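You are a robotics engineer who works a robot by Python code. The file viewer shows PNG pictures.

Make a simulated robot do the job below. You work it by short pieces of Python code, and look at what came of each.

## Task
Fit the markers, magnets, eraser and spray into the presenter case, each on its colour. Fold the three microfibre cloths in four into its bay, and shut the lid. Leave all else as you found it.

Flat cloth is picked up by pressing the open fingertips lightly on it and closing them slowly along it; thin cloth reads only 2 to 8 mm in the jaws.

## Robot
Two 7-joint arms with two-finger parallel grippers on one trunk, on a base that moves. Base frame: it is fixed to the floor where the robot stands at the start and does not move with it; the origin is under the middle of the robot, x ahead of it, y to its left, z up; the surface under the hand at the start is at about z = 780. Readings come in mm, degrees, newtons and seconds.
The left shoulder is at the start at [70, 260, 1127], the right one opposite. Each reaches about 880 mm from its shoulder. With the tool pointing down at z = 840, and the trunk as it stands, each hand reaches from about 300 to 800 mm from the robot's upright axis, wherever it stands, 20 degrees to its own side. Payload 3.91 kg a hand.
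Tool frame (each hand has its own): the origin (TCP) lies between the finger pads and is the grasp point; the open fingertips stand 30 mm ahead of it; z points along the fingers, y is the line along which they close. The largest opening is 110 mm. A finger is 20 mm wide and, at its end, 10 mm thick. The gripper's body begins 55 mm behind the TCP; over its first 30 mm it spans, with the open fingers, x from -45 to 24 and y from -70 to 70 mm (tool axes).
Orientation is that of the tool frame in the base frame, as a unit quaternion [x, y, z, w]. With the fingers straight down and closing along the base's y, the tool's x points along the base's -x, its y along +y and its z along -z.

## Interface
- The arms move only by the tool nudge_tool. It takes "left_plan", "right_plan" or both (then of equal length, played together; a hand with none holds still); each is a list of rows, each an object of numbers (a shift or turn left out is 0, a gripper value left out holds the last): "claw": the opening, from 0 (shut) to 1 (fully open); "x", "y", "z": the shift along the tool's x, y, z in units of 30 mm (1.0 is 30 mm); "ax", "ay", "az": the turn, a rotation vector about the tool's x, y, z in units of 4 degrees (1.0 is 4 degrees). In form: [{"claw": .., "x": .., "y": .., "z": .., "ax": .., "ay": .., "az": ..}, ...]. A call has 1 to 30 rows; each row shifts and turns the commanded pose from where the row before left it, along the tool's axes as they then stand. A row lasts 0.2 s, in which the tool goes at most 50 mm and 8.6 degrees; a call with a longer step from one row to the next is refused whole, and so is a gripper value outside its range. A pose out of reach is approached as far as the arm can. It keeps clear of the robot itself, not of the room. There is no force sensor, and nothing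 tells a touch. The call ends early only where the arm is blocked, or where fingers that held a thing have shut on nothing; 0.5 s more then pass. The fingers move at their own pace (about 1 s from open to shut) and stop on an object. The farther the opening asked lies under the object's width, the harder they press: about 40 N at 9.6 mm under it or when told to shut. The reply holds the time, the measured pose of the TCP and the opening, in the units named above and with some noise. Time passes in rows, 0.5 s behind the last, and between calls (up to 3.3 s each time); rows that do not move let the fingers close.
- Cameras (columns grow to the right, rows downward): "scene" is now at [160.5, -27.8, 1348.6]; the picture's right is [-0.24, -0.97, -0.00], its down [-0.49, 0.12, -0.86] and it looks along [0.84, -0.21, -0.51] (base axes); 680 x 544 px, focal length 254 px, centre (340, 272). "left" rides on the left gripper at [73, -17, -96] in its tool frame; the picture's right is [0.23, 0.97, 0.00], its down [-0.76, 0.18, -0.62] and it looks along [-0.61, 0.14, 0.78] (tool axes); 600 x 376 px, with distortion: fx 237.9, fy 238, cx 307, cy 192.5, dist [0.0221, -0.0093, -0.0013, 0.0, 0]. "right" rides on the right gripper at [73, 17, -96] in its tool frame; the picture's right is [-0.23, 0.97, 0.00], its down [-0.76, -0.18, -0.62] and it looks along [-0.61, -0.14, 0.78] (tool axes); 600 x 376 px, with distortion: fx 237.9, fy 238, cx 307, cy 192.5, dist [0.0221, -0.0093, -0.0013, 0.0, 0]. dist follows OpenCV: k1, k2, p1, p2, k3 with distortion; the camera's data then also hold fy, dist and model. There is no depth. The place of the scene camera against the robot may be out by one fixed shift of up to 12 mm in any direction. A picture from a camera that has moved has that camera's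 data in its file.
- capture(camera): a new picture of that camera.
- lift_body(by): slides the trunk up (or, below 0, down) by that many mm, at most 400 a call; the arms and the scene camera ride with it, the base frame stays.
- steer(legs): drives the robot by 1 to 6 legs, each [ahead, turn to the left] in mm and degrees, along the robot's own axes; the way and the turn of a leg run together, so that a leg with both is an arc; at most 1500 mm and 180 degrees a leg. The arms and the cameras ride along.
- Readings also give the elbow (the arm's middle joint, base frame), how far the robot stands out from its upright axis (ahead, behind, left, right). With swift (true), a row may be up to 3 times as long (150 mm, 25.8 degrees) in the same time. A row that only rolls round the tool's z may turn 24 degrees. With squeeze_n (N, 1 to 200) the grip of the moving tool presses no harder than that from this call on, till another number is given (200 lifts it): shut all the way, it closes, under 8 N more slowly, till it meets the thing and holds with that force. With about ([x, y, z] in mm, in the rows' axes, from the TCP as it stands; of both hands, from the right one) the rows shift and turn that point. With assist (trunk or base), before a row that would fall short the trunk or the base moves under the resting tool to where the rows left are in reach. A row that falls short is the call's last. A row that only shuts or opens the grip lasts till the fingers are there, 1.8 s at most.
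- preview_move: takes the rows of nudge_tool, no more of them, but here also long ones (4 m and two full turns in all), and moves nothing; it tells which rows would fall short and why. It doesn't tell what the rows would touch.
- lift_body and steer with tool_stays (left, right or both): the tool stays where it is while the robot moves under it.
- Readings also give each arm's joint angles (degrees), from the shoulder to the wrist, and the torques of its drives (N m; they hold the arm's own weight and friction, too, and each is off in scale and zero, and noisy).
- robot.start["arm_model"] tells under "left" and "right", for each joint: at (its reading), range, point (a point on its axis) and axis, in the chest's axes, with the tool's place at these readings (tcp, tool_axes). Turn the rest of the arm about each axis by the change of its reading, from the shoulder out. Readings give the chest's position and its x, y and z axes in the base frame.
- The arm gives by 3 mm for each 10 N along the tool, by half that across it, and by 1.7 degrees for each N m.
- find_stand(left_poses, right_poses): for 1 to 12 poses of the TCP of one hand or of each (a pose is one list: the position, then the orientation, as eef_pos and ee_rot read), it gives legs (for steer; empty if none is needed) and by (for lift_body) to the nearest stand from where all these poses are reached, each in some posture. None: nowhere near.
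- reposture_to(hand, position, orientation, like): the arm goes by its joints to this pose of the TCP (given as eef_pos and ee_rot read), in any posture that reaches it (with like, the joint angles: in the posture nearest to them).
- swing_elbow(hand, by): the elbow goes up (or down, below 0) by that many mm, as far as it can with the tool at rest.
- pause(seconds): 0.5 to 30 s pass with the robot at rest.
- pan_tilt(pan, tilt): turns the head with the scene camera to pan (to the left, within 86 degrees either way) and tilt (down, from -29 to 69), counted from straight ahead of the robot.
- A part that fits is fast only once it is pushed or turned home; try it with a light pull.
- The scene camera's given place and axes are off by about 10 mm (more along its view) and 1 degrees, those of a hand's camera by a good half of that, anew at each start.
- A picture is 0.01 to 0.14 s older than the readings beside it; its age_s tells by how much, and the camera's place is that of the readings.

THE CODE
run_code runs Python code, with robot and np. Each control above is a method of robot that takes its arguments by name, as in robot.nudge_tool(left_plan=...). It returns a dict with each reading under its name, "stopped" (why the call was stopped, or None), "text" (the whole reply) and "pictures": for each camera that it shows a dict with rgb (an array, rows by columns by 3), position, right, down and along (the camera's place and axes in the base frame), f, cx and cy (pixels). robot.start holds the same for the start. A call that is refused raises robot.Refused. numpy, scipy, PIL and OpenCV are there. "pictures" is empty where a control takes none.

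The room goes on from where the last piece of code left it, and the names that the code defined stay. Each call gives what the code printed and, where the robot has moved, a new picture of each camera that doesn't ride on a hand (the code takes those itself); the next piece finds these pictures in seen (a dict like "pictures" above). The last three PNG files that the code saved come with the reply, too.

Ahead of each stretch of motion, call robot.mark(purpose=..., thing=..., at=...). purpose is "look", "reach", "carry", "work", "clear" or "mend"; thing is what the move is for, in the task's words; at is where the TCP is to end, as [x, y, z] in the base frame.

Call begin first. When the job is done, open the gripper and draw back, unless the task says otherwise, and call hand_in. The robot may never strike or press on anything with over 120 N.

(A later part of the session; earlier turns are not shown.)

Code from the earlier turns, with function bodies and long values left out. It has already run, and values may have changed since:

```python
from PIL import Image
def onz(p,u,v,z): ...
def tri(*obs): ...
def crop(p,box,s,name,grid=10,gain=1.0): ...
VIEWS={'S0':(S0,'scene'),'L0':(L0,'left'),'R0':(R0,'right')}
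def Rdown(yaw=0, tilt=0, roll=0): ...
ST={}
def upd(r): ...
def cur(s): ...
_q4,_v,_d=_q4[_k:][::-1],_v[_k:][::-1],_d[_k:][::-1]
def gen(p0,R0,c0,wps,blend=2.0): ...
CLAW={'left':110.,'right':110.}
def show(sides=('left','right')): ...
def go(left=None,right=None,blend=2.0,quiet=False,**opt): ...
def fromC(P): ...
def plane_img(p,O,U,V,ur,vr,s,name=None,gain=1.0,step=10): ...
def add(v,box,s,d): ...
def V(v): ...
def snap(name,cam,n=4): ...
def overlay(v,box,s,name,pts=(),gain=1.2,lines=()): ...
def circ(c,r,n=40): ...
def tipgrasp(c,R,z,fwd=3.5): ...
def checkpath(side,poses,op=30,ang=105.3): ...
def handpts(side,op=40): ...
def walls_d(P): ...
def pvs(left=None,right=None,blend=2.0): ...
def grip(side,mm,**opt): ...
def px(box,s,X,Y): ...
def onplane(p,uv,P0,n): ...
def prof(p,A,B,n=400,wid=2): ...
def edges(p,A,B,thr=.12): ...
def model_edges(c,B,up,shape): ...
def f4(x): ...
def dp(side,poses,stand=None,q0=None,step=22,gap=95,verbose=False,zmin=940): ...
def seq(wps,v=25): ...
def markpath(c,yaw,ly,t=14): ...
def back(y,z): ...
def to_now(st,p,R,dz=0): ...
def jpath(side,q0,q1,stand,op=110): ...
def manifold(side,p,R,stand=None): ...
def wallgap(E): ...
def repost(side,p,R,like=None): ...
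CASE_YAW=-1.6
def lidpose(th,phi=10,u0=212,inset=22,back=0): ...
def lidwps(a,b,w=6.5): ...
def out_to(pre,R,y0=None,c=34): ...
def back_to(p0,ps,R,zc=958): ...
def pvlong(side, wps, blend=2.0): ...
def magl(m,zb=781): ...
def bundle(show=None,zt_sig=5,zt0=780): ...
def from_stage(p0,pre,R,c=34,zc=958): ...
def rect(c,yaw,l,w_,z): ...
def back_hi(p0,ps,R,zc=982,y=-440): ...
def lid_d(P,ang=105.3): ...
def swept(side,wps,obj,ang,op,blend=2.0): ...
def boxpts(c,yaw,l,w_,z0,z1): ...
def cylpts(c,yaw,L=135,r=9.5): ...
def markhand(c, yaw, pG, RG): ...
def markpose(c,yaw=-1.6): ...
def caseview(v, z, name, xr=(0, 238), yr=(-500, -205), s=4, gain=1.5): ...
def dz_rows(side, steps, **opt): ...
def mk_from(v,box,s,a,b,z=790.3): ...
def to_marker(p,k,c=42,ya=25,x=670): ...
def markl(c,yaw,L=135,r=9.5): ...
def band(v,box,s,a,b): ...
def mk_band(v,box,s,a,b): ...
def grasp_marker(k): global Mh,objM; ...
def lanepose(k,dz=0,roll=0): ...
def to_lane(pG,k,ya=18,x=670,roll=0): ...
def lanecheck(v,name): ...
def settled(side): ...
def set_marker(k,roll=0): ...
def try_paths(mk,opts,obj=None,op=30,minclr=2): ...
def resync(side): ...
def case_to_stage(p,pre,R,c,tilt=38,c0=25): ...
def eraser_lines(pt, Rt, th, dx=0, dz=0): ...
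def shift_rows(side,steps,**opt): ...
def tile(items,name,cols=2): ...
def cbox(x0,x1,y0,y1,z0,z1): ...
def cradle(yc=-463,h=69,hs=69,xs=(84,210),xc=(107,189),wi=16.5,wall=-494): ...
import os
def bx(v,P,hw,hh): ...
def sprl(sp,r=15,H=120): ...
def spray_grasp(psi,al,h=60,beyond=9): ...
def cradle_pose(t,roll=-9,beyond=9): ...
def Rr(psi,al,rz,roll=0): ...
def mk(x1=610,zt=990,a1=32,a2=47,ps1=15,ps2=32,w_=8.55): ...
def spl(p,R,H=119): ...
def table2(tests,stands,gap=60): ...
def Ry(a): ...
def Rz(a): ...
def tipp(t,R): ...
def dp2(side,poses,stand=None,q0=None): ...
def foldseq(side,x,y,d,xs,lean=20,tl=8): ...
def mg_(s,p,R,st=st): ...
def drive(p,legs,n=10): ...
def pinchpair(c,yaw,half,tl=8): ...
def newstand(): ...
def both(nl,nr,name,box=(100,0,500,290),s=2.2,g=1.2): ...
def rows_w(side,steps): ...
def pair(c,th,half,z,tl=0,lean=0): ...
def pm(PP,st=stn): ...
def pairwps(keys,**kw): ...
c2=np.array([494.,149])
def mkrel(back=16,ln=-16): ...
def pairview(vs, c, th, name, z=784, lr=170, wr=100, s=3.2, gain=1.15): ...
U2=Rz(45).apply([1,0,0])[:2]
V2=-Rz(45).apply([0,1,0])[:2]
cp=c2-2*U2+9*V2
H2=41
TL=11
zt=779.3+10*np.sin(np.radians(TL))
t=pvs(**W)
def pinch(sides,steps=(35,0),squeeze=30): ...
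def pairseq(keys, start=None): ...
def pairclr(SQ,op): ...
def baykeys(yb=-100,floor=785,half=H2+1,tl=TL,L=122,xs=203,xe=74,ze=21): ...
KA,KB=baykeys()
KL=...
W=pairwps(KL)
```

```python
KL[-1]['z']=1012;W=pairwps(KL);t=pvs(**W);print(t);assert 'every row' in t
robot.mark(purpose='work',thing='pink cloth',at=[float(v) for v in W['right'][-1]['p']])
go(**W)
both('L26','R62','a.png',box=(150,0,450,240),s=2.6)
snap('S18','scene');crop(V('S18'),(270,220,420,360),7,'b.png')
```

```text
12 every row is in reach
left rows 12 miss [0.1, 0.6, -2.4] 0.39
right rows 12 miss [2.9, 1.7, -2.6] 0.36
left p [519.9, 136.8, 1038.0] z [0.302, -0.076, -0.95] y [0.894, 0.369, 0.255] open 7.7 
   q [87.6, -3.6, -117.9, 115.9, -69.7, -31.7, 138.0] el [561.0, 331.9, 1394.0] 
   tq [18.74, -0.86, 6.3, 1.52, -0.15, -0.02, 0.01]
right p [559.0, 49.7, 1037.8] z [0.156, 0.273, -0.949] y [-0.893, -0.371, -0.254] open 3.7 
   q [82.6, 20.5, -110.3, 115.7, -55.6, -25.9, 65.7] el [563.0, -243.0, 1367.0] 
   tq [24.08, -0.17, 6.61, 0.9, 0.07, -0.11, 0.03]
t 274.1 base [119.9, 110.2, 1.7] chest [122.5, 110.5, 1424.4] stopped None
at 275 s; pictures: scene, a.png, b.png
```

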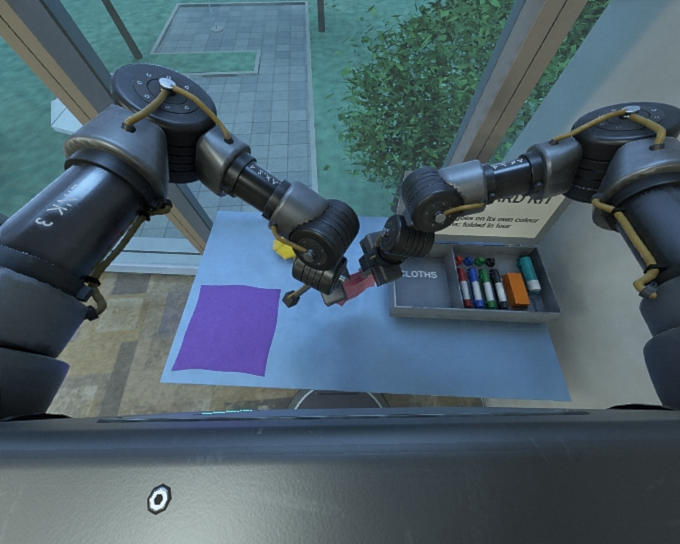

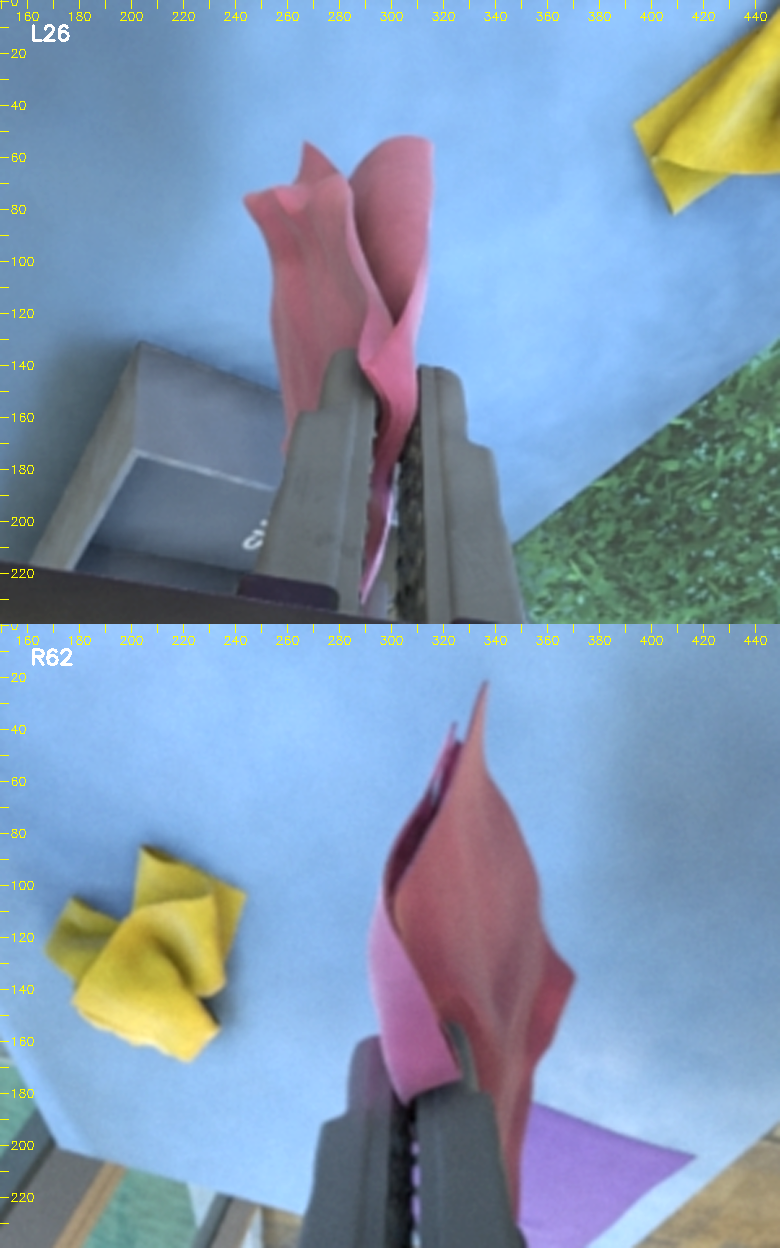

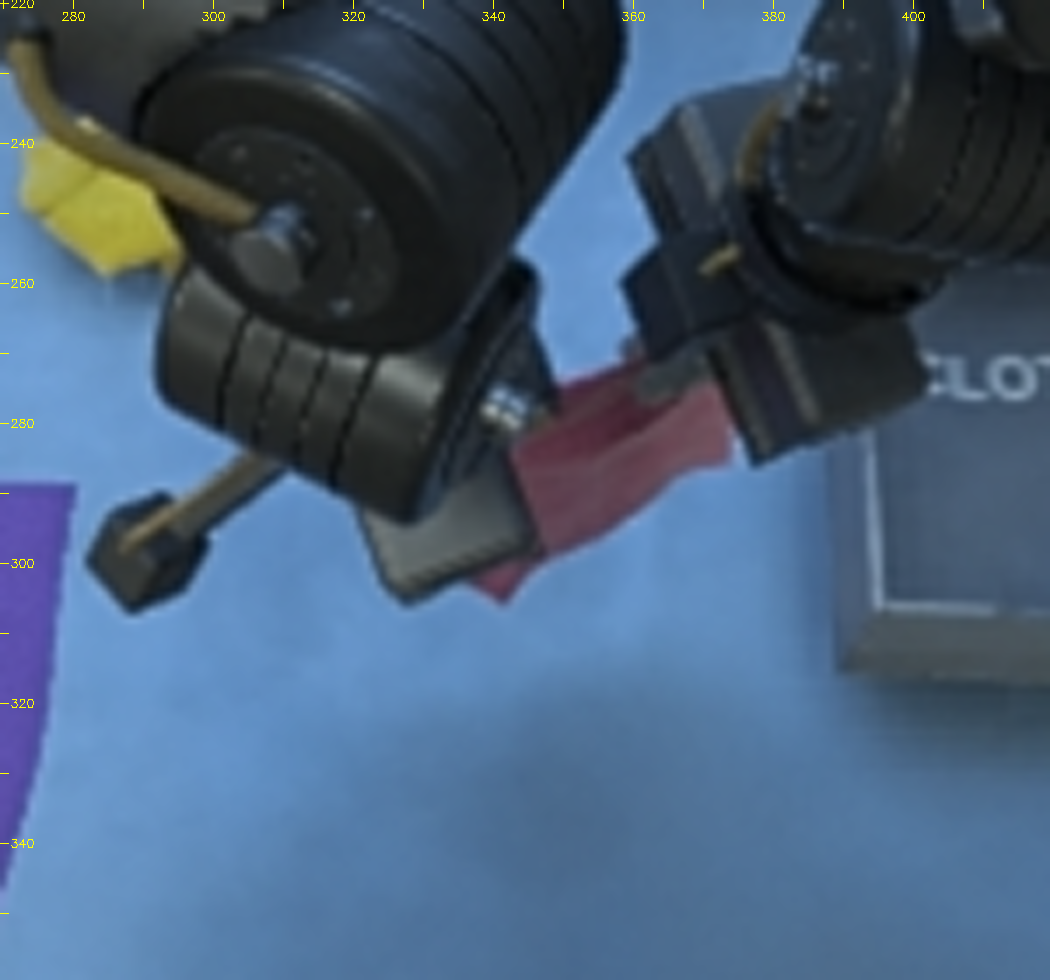

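```python
def baykeys(yb=-100,floor=785,half=H2+1,tl=TL,L=122,xs=206,xe=74,ze=21,zc=1012):
    C=lambda x:fromC([x,yb,0])[:2];k=dict(th=CASE_YAW,half=half,tl=tl)
    return [dict(c=C(110),z=zc,lean=-15,v=36,**k),dict(c=C(xs-14),z=floor+L+50,lean=-15,v=28,**k),dict(c=C(xs),z=floor+L+6,lean=-15,v=18,**k)],[dict(c=C(xs-45),z=floor+L-24,lean=-14,v=18,**k),dict(c=C(xe+16),z=floor+ze+14,lean=-9,v=20,**k),dict(c=C(xe),z=floor+ze,lean=-8,v=12,**k)]
KA,KB=baykeys()
robot.mark(purpose='carry',thing='pink cloth',at=[float(v) for v in pair(**{k:v for k,v in KB[-1].items() if k!='v'})['right'][0]])
r=upd(robot.steer(legs=[[0,-23.5]]));print(r['stopped']);newstand()
for s in('left','right'): resync(s)
show()
print(pvs(**pairwps(KA+KB)),pairclr(pairseq(KA+KB,{s:cur(s) for s in('left','right')}),8))
snap('S19','scene');caseview('S19',90,'a.png',xr=(-40,260),yr=(-260,40),s=3)
```

```text
None
stand (123.2, 111.7, np.float64(-21.739701616281977))
left p [497.9, -25.4, 1038.1] z [0.247, -0.19, -0.95] y [0.967, -0.016, 0.254] open 7.5 
   q [87.5, -3.5, -117.9, 115.8, -69.7, -31.8, 138.0] el [613.0, 140.0, 1394.0] 
   tq [18.82, -1.15, 6.14, 1.87, -0.03, -0.3, 0.0]
right p [498.5, -119.1, 1037.6] z [0.253, 0.186, -0.949] y [-0.967, 0.022, -0.253] open 3.7 
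   q [82.6, 20.4, -110.2, 115.7, -55.8, -26.0, 66.3] el [387.0, -388.0, 1367.0] 
   tq [24.65, 0.17, 6.77, 0.68, 0.13, -0.14, 0.12]
t 276.6 base [122.4, 110.1, -21.7] chest [123.2, 111.7, 1424.4] stopped None
22 every row is in reach {'left': [38.2, 5.7], 'right': [38.1, 5.7]}
at 278 s; pictures: scene, a.png
```

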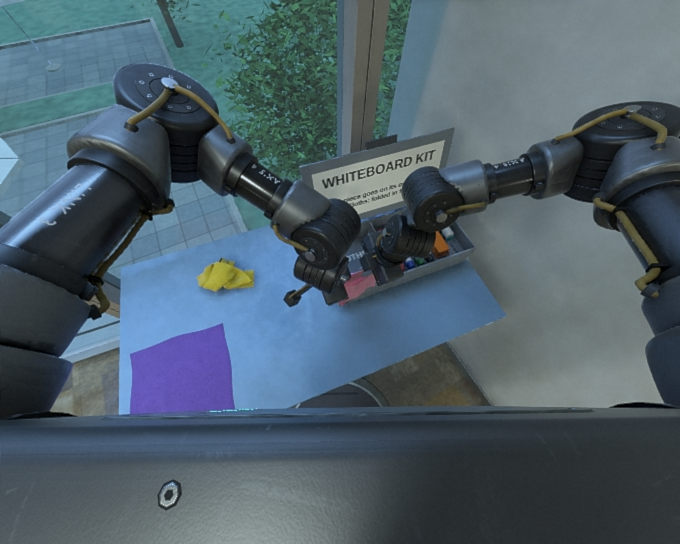

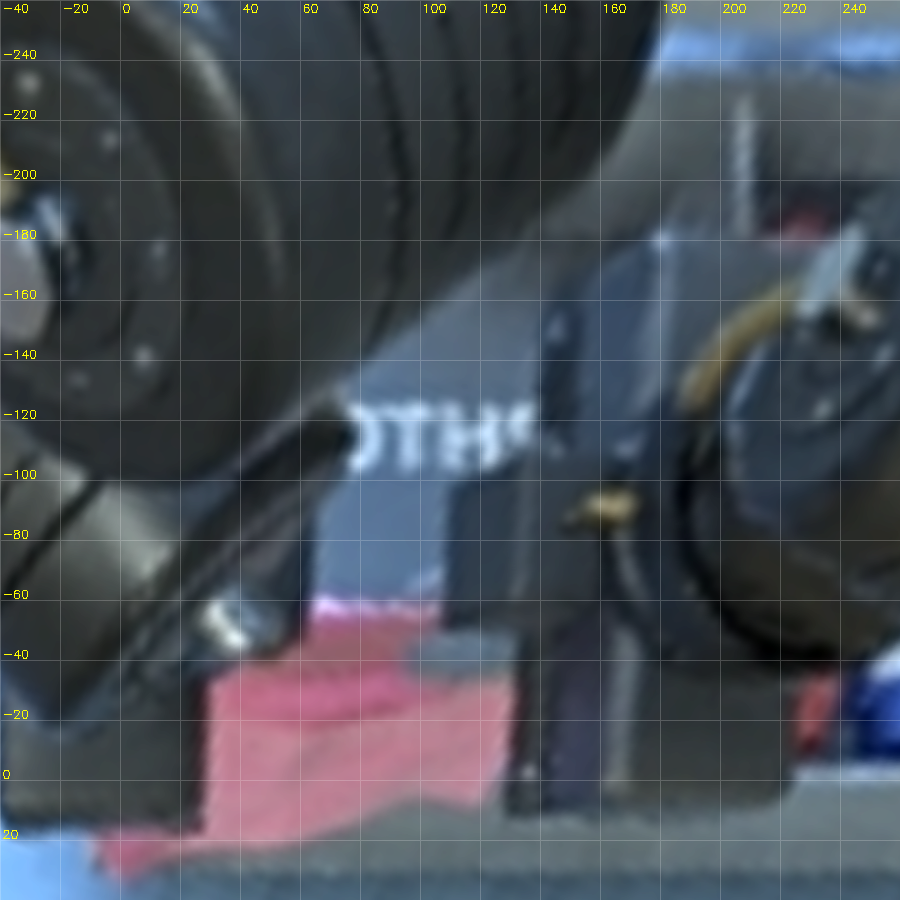

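```python
W=pairwps(KA);go(**W)
both('L27','R63','a.png',box=(100,0,500,240),s=2.6,g=1.5)
```

```text
left rows 13 miss [0.3, 1.8, 0.3] 0.38
right rows 13 miss [0.1, 1.3, -0.0] 0.13
left p [718.1, -105.8, 941.7] z [0.248, -0.2, -0.948] y [0.966, -0.021, 0.257] open 7.5 
   q [76.7, -5.1, -123.4, 52.4, -43.6, -5.9, 83.0] el [596.0, 137.0, 1321.0] 
   tq [23.76, -1.6, 4.58, -0.73, 0.17, -0.4, 0.08]
right p [715.3, -201.7, 941.4] z [0.257, 0.184, -0.949] y [-0.966, 0.027, -0.257] open 3.7 
   q [73.3, 0.3, -115.5, 37.7, -42.7, 12.5, 25.3] el [434.0, -266.0, 1302.0] 
   tq [31.28, 0.43, 3.48, -1.85, 0.2, -0.28, 0.12]
t 280.8 base [122.4, 110.1, -21.7] chest [122.4, 110.0, 1423.2] stopped None
at 281 s; pictures: scene, a.png
```

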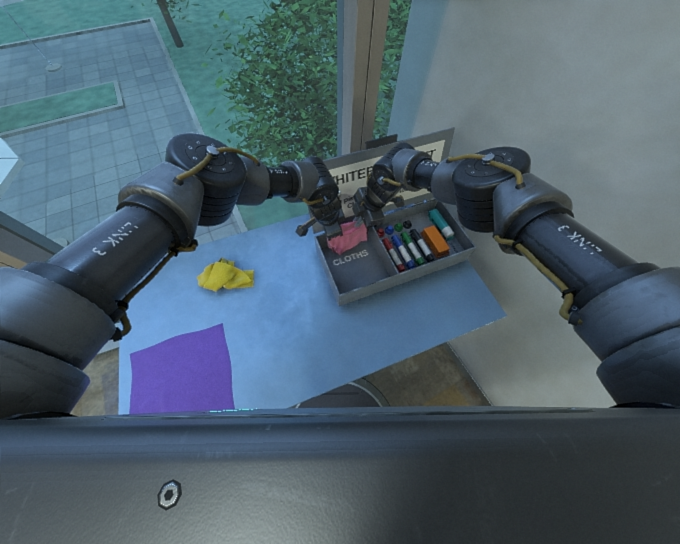

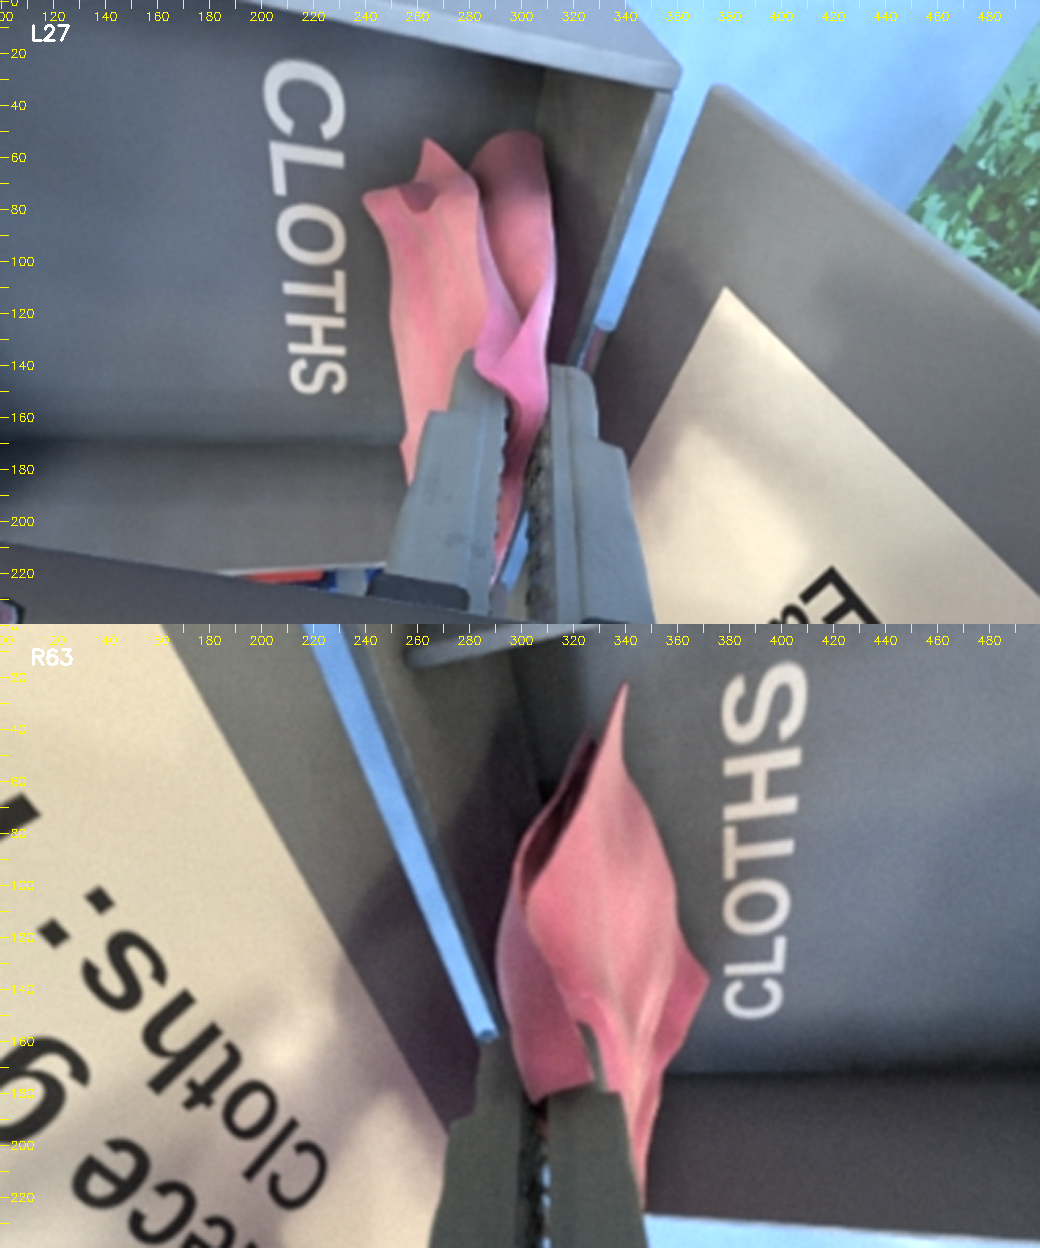

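```python
for s in('left','right'): resync(s)
W=pairwps(KB);t=pvs(**W);print(t);assert 'every row' in t
go(**W)
both('L28','R64','a.png',box=(100,0,500,270),s=2.4,g=1.5)
snap('S20','scene');caseview('S20',12,'b.png',xr=(-40,260),yr=(-260,40),s=3)
```

```text
12 every row is in reach
left rows 12 miss [-1.2, 1.4, -0.5] 0.46
right rows 12 miss [0.6, 0.2, -0.7] 0.36
left p [588.2, -102.6, 834.7] z [0.134, -0.196, -0.971] y [0.989, -0.034, 0.144] open 7.7 
   q [62.9, -8.0, -122.8, 53.9, -40.2, -13.9, 84.6] el [554.0, 133.0, 1241.0] 
   tq [20.29, -3.03, 4.24, 0.5, -0.07, -0.04, -0.02]
right p [587.3, -199.2, 834.5] z [0.147, 0.187, -0.971] y [-0.989, 0.025, -0.145] open 3.7 
   q [63.6, 10.8, -116.3, 56.6, -37.8, -0.4, 28.1] el [383.0, -321.0, 1245.0] 
   tq [27.07, 1.34, 4.09, -0.7, -0.19, -0.21, 0.12]
t 284.0 base [122.4, 110.1, -21.7] chest [122.5, 109.9, 1424.4] stopped None
at 284 s; pictures: scene, a.png, b.png
```

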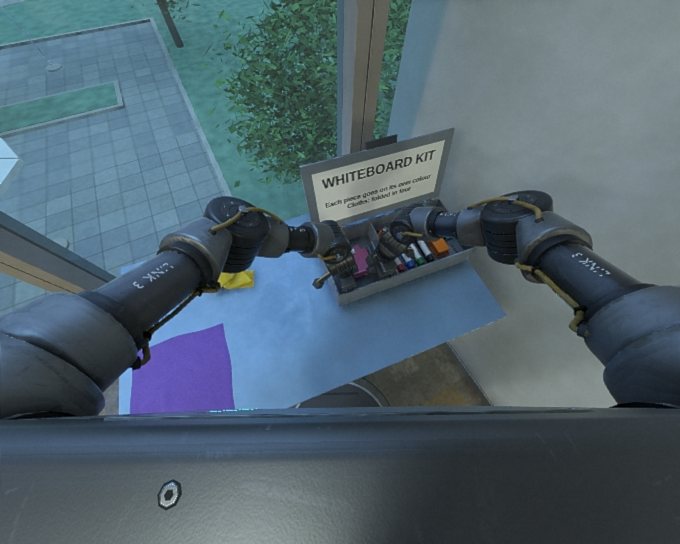

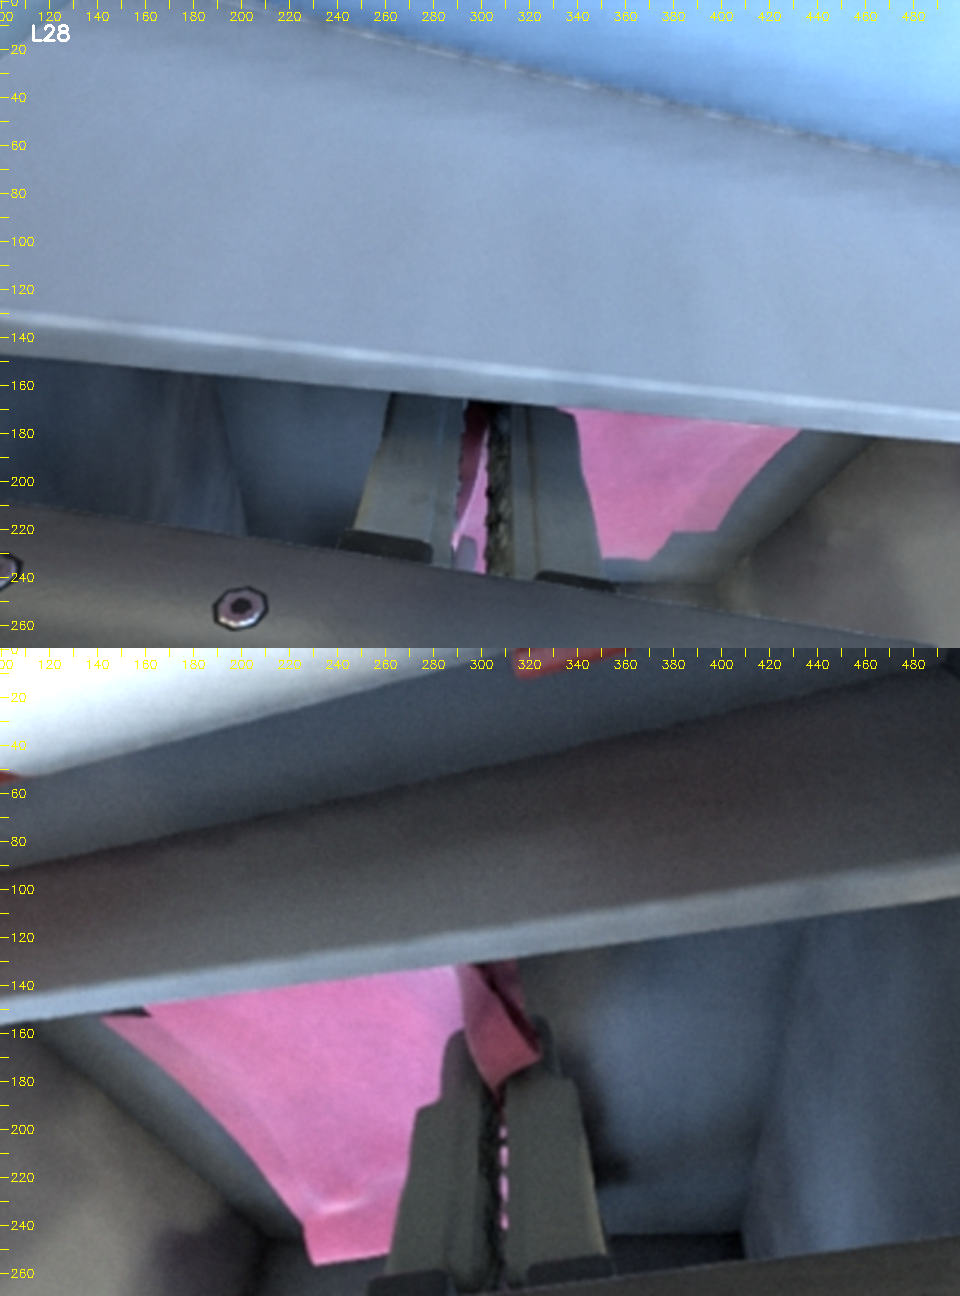

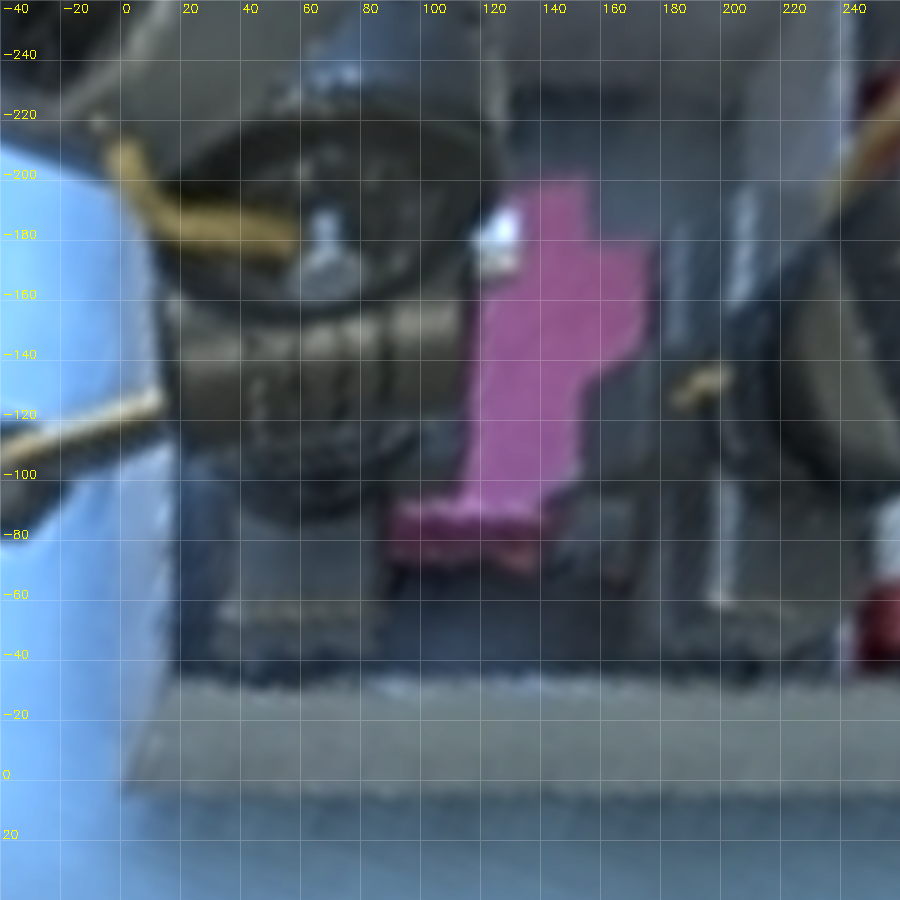

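```python
for s in('left','right'): resync(s)
def heading(): return float(np.degrees(np.arctan2(ST['chest axes'][0][1],ST['chest axes'][0][0])))
AX=np.array([122.4,110.1])
def rel(c,th,h_then):
    a=heading()-h_then;return AX+Rz(a).apply([c[0]-AX[0],c[1]-AX[1],0])[:2],th+a
C=lambda x,y=-100:fromC([x,y,0])[:2];k=dict(th=CASE_YAW,half=H2+1,tl=TL)
cR,thR=rel((475.5,471),-2.7,34)
KR=[dict(c=C(52),z=816,lean=-7,v=12,**k),dict(c=C(50),z=900,lean=-7,v=34,**k),dict(c=cR,th=thR,half=108,z=915,tl=0,claw=64,v=44)]
print(pairclr(pairseq(KR[:2],{s:cur(s) for s in('left','right')}),25),pairclr(pairseq(KR[1:]),64))
W=pairwps(KR);t=pvs(**W);print(t);assert 'every row' in t
robot.mark(purpose='clear',thing='pink cloth',at=[float(v) for v in W['right'][1]['p']])
grip(['left','right'],24)
W=pairwps(KR);go(**W)
snap('S21','scene');caseview('S21',12,'b.png',xr=(-40,260),yr=(-260,40),s=3)
both('L29','R65','a.png',box=(0,0,600,290),s=2)
```

```text
{'left': [113.7, 5.2], 'right': [113.2, 4.5]} {'left': [82.9, 23.6], 'right': [152.9, 23.6]}
15 every row is in reach
grip {'left': 23.6, 'right': 23.8} None
left rows 15 miss [-0.2, -0.5, 0.5] 0.61
right rows 15 miss [0.1, 0.9, 0.2] 0.33
left p [711.3, 77.5, 945.5] z [-0.004, 0.005, -1.0] y [0.531, -0.848, -0.006] open 63.9 
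   q [82.1, 14.1, -125.8, 72.7, -51.9, 3.2, 25.8] el [650.0, 253.0, 1355.0] 
   tq [23.76, -1.13, 5.15, -0.17, 0.08, -0.08, 0.11]
right p [527.5, -34.2, 945.2] z [0.004, 0.001, -1.0] y [-0.52, 0.854, -0.001] open 63.8 
   q [70.1, -3.9, -106.5, 79.9, -71.6, -17.2, 120.9] el [436.0, -236.0, 1288.0] 
   tq [23.7, -4.97, 6.79, 1.13, -0.25, 0.01, -0.05]
t 288.3 base [122.4, 110.1, -21.7] chest [122.3, 109.9, 1424.3] stopped None
at 288 s; pictures: scene, b.png, a.png
```

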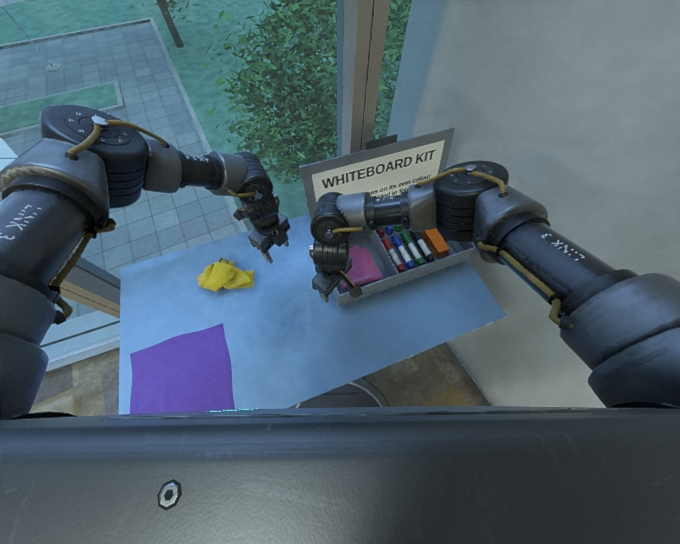

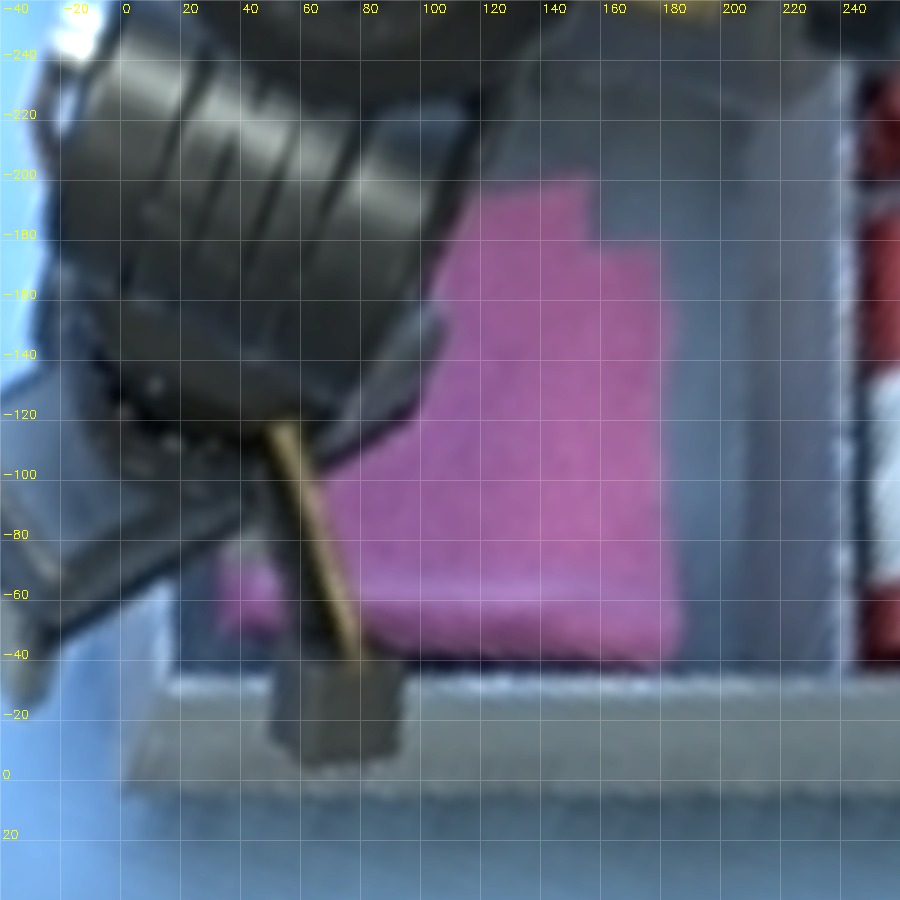

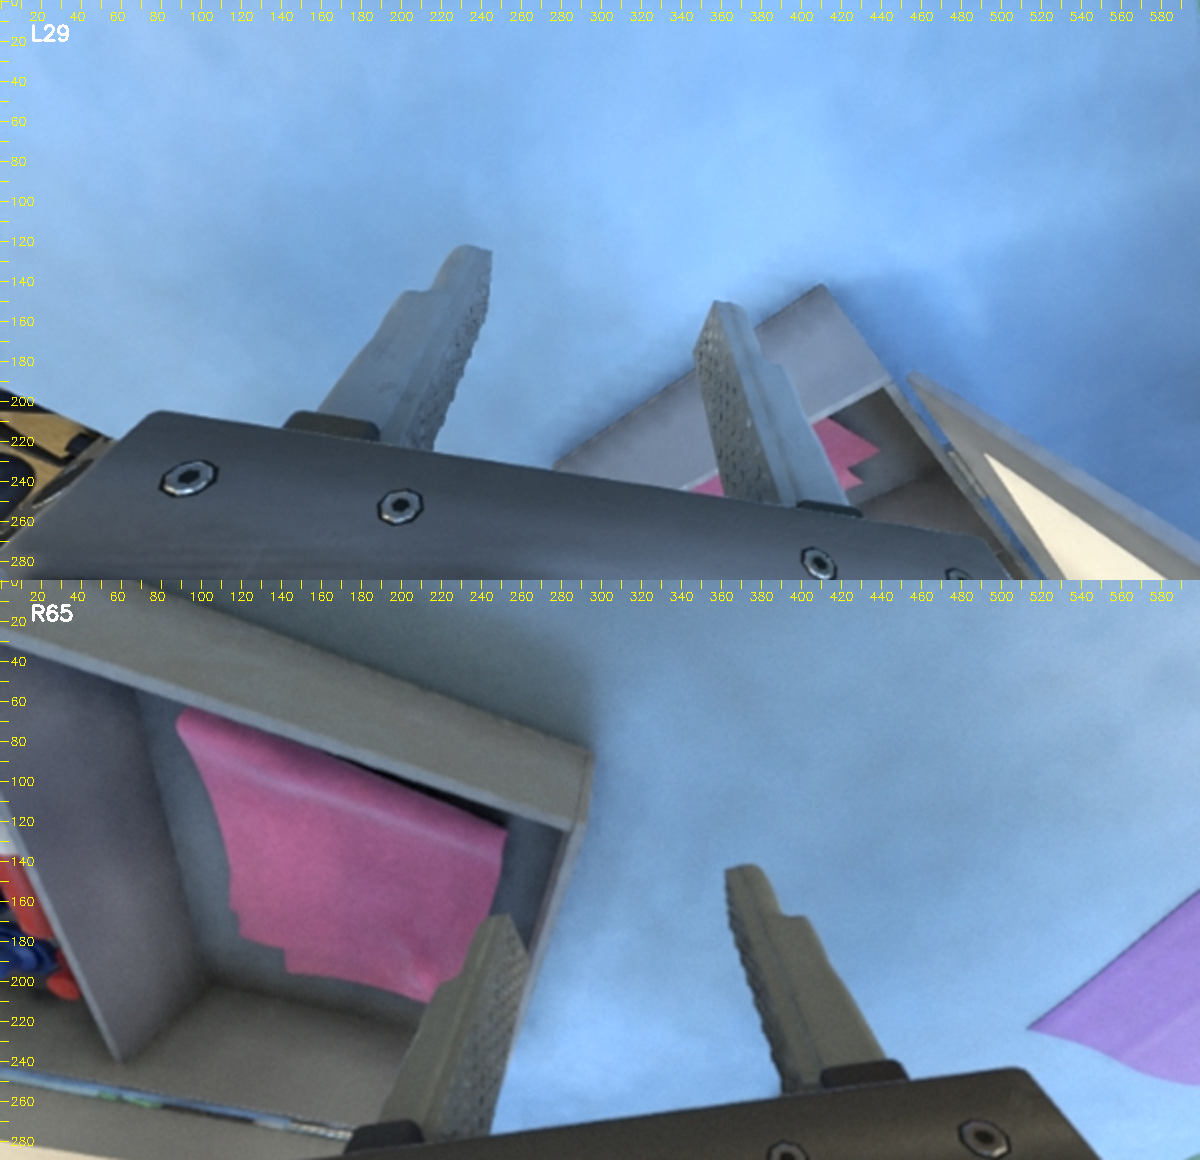

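```python
caseview('R65',9,'a.png',xr=(0,240),yr=(-220,0),s=4.5,gain=1.6)
tile([('R65',(80,50,280,230),5,1.7),('L29',(390,190,470,262),12,1.5)],'b.png');os.remove('_t.png')
```

```text
at 288 s; pictures: a.png, b.png
```

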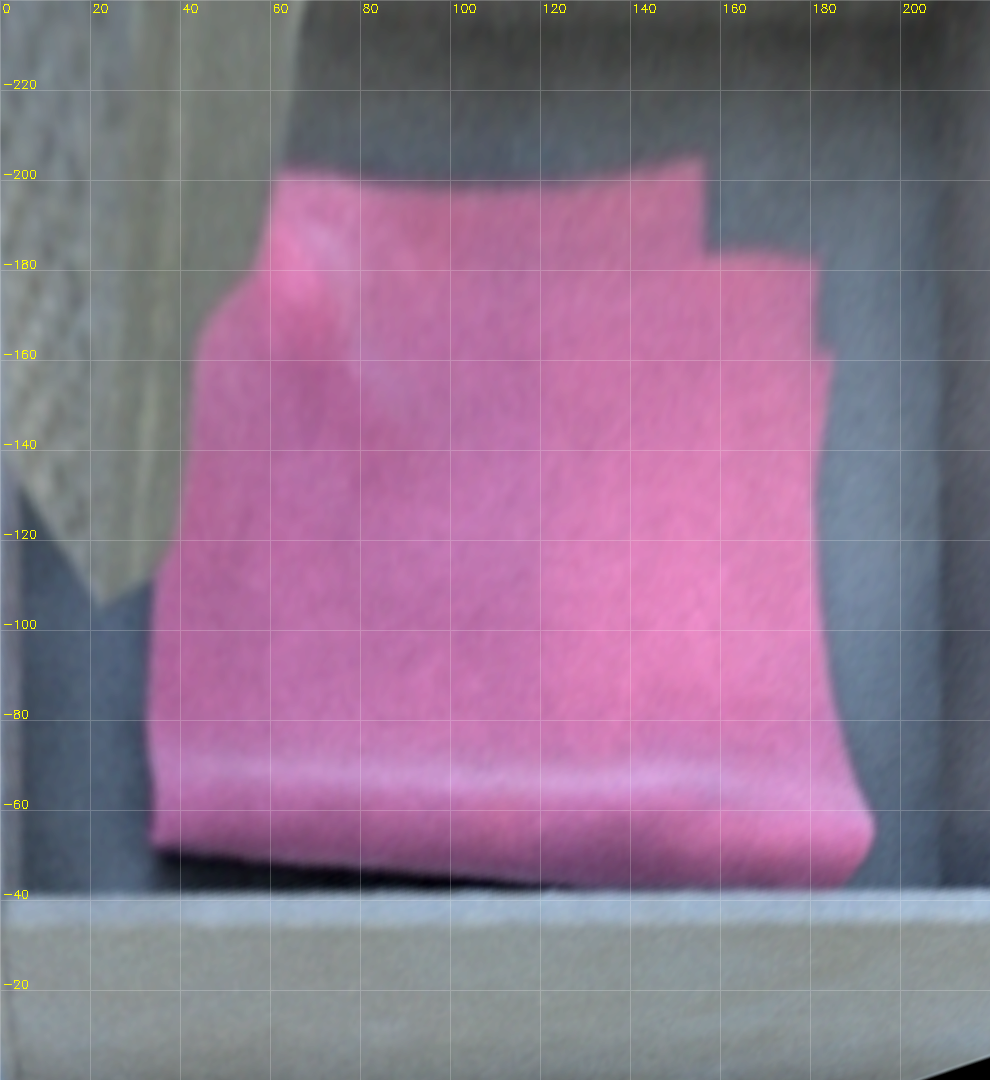

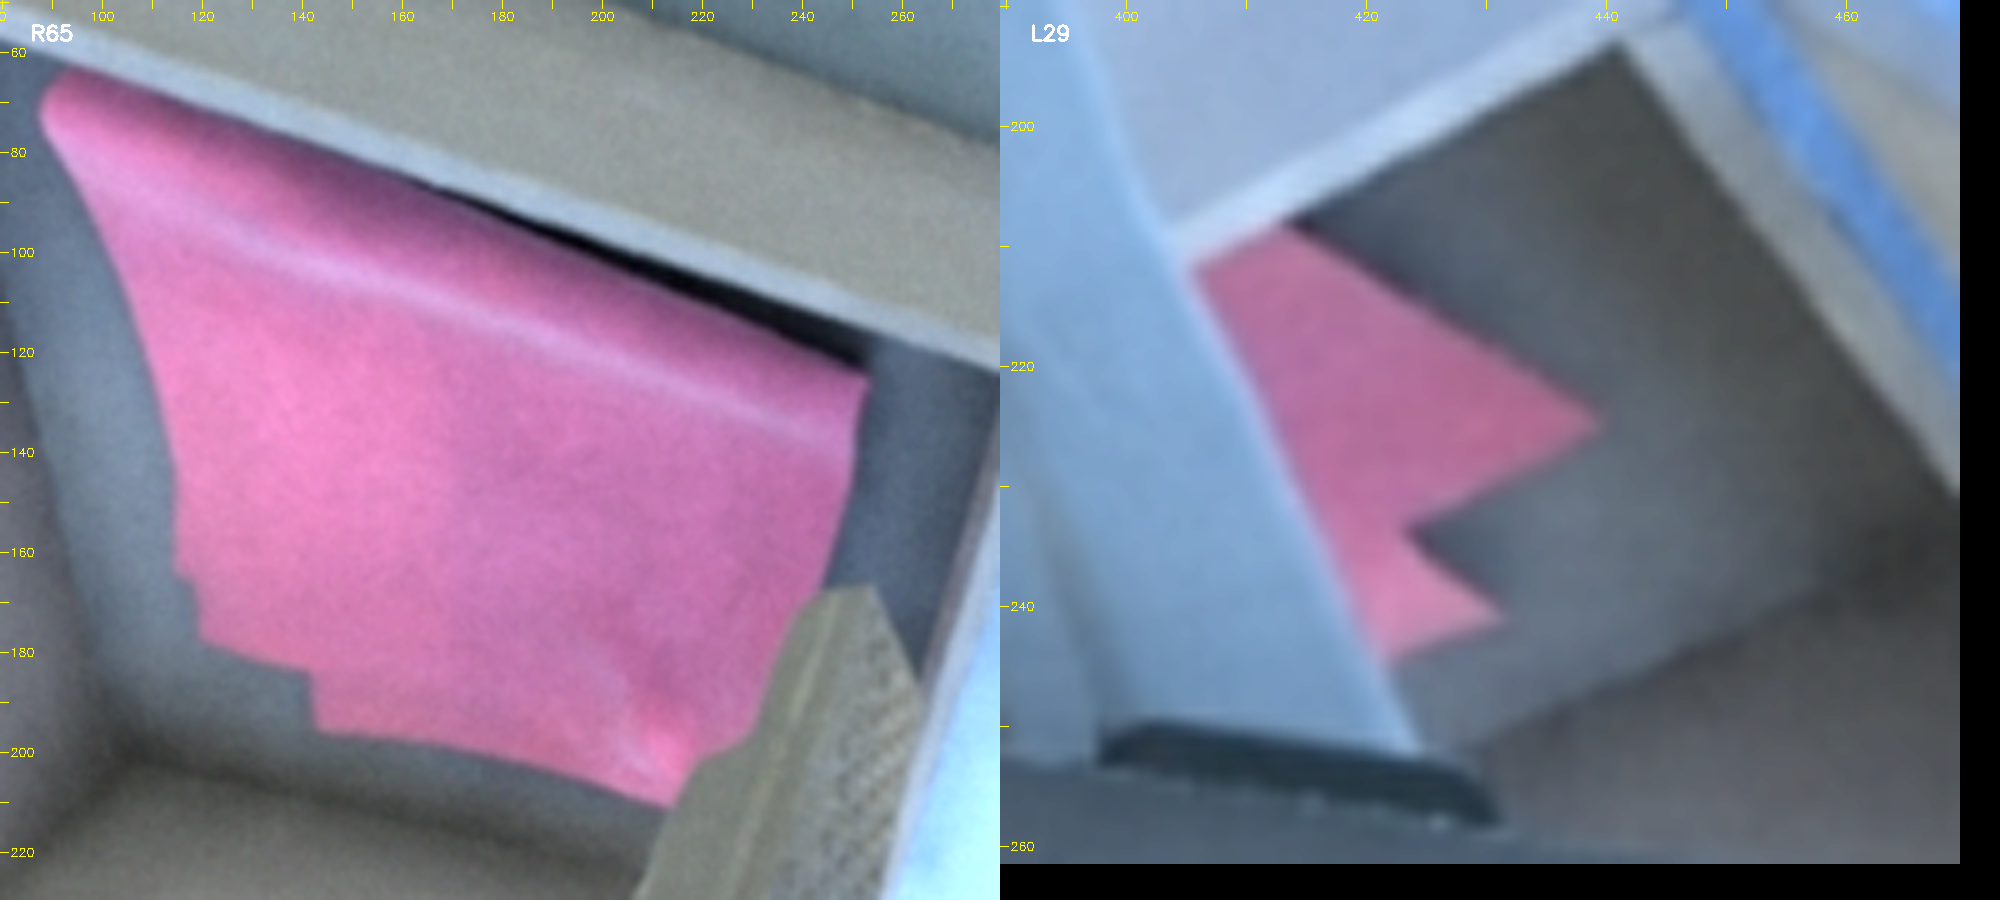

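```python
resync('right');p0,R0=cur('right');print(_d[-1])
def pushw(tilt,x0=193,dx=22,y=-106,zc=785.0):
    R=Rdown(CASE_YAW,tilt);a=np.radians(tilt)
    T=lambda x,z:tipp(fromC([x+10*np.cos(a),y,z-780+10*np.sin(a)]),R)
    return [dict(p=(620,-140,945),R=Rdown(8,tilt-4),c=70),dict(p=T(x0-6,zc+50),R=R),dict(p=T(x0,zc+14),v=26)],[dict(p=T(x0,zc),v=8),dict(n=1),dict(p=T(x0-dx,zc),v=7)],[dict(p=T(x0-dx-2,zc+30),v=16)]
for tilt in(18,21,24,27):
    a,b,c=pushw(tilt);g=[(p0,R0,0)]+gen(p0,R0,64,a+b+c)
    print(tilt,pvs(right=a+b+c),pairclr({'right':g},70),mg_('right',b[0]['p'],Rdown(CASE_YAW,tilt),None))
```

```text
614.3246622675631
18 18 right hand would fall short: row 9, 10 (row 9: joint 3 at its end; short by 18.0 mm and 0.0 degrees; another posture of the arm reaches the last pose) {'right': [24.5, 20.6]} -1
21 18 right hand would fall short: row 9, 10 (row 9: the arm is stretched; short by 7.0 mm and 0.0 degrees; another posture of the arm reaches the last pose) {'right': [29.8, 22.3]} -1
24 18 every row is in reach {'right': [35.1, 14.1]} -1
27 18 every row is in reach {'right': [40.4, 4.2]} 13
at 288 s; pictures: scene
```

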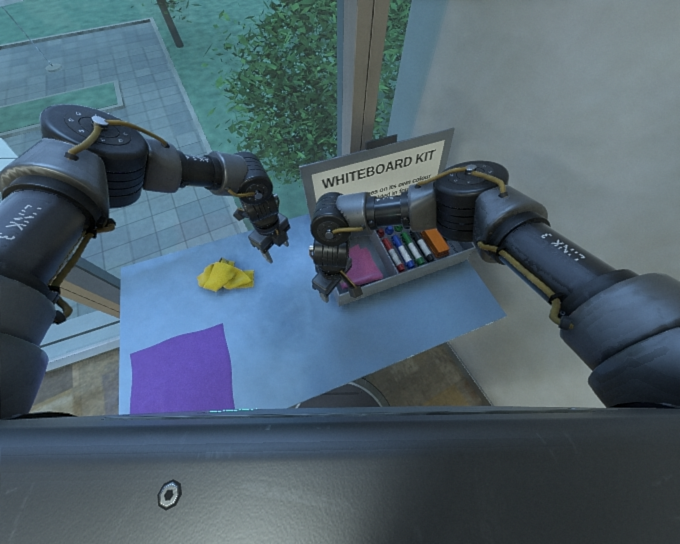

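```python
a,b,c=pushw(21)
robot.mark(purpose='reach',thing='pink cloth',at=[float(v) for v in b[0]['p']])
r=upd(robot.lift_body(by=-55,tool_stays='both'));print(r['stopped']);show()
resync('right');t=pvs(right=a+b+c);print(t,mg_('right',b[0]['p'],Rdown(CASE_YAW,21),None));assert 'every row' in t
go(right=a)
snap('R66','right');caseview('R66',8,'a.png',xr=(60,240),yr=(-220,0),s=5,gain=1.6);Image.fromarray(np.clip(VIEWS['R66'][0]['rgb']*1.5,0,255).astype(np.uint8)).resize((1200,752)).save('b.png')
```

```text
None
left p [711.9, 77.8, 945.9] z [-0.001, 0.004, -1.0] y [0.531, -0.848, -0.004] open 63.9 
   q [88.3, 16.6, -123.8, 80.2, -56.1, 4.0, 29.0] el [657.0, 267.0, 1341.0] 
   tq [23.93, -1.4, 5.71, -0.28, 0.1, -0.11, 0.07]
right p [527.8, -33.9, 945.4] z [0.004, -0.001, -1.0] y [-0.522, 0.853, -0.003] open 63.8 
   q [75.4, -3.0, -102.8, 87.4, -77.2, -14.3, 127.3] el [446.0, -245.0, 1268.0] 
   tq [24.18, -3.41, 6.64, 0.63, -0.12, -0.02, -0.01]
t 289.9 base [122.4, 110.1, -21.7] chest [122.2, 110.1, 1369.3] stopped None
18 every row is in reach 19
right rows 10 miss [-0.5, 0.3, 0.1] 0.12
right p [709.1, -160.8, 830.7] z [0.36, -0.009, -0.933] y [0.028, 1.0, 0.001] open 68.9 
   q [64.9, -4.8, -110.9, 36.5, -39.8, -9.9, 113.6] el [424.0, -225.0, 1200.9] 
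   tq [27.98, -3.72, 3.39, -0.39, 0.64, -0.16, 0.1]
t 292.4 base [122.4, 110.1, -21.7] chest [122.4, 110.3, 1369.9] stopped None
at 292 s; pictures: scene, a.png, b.png
```

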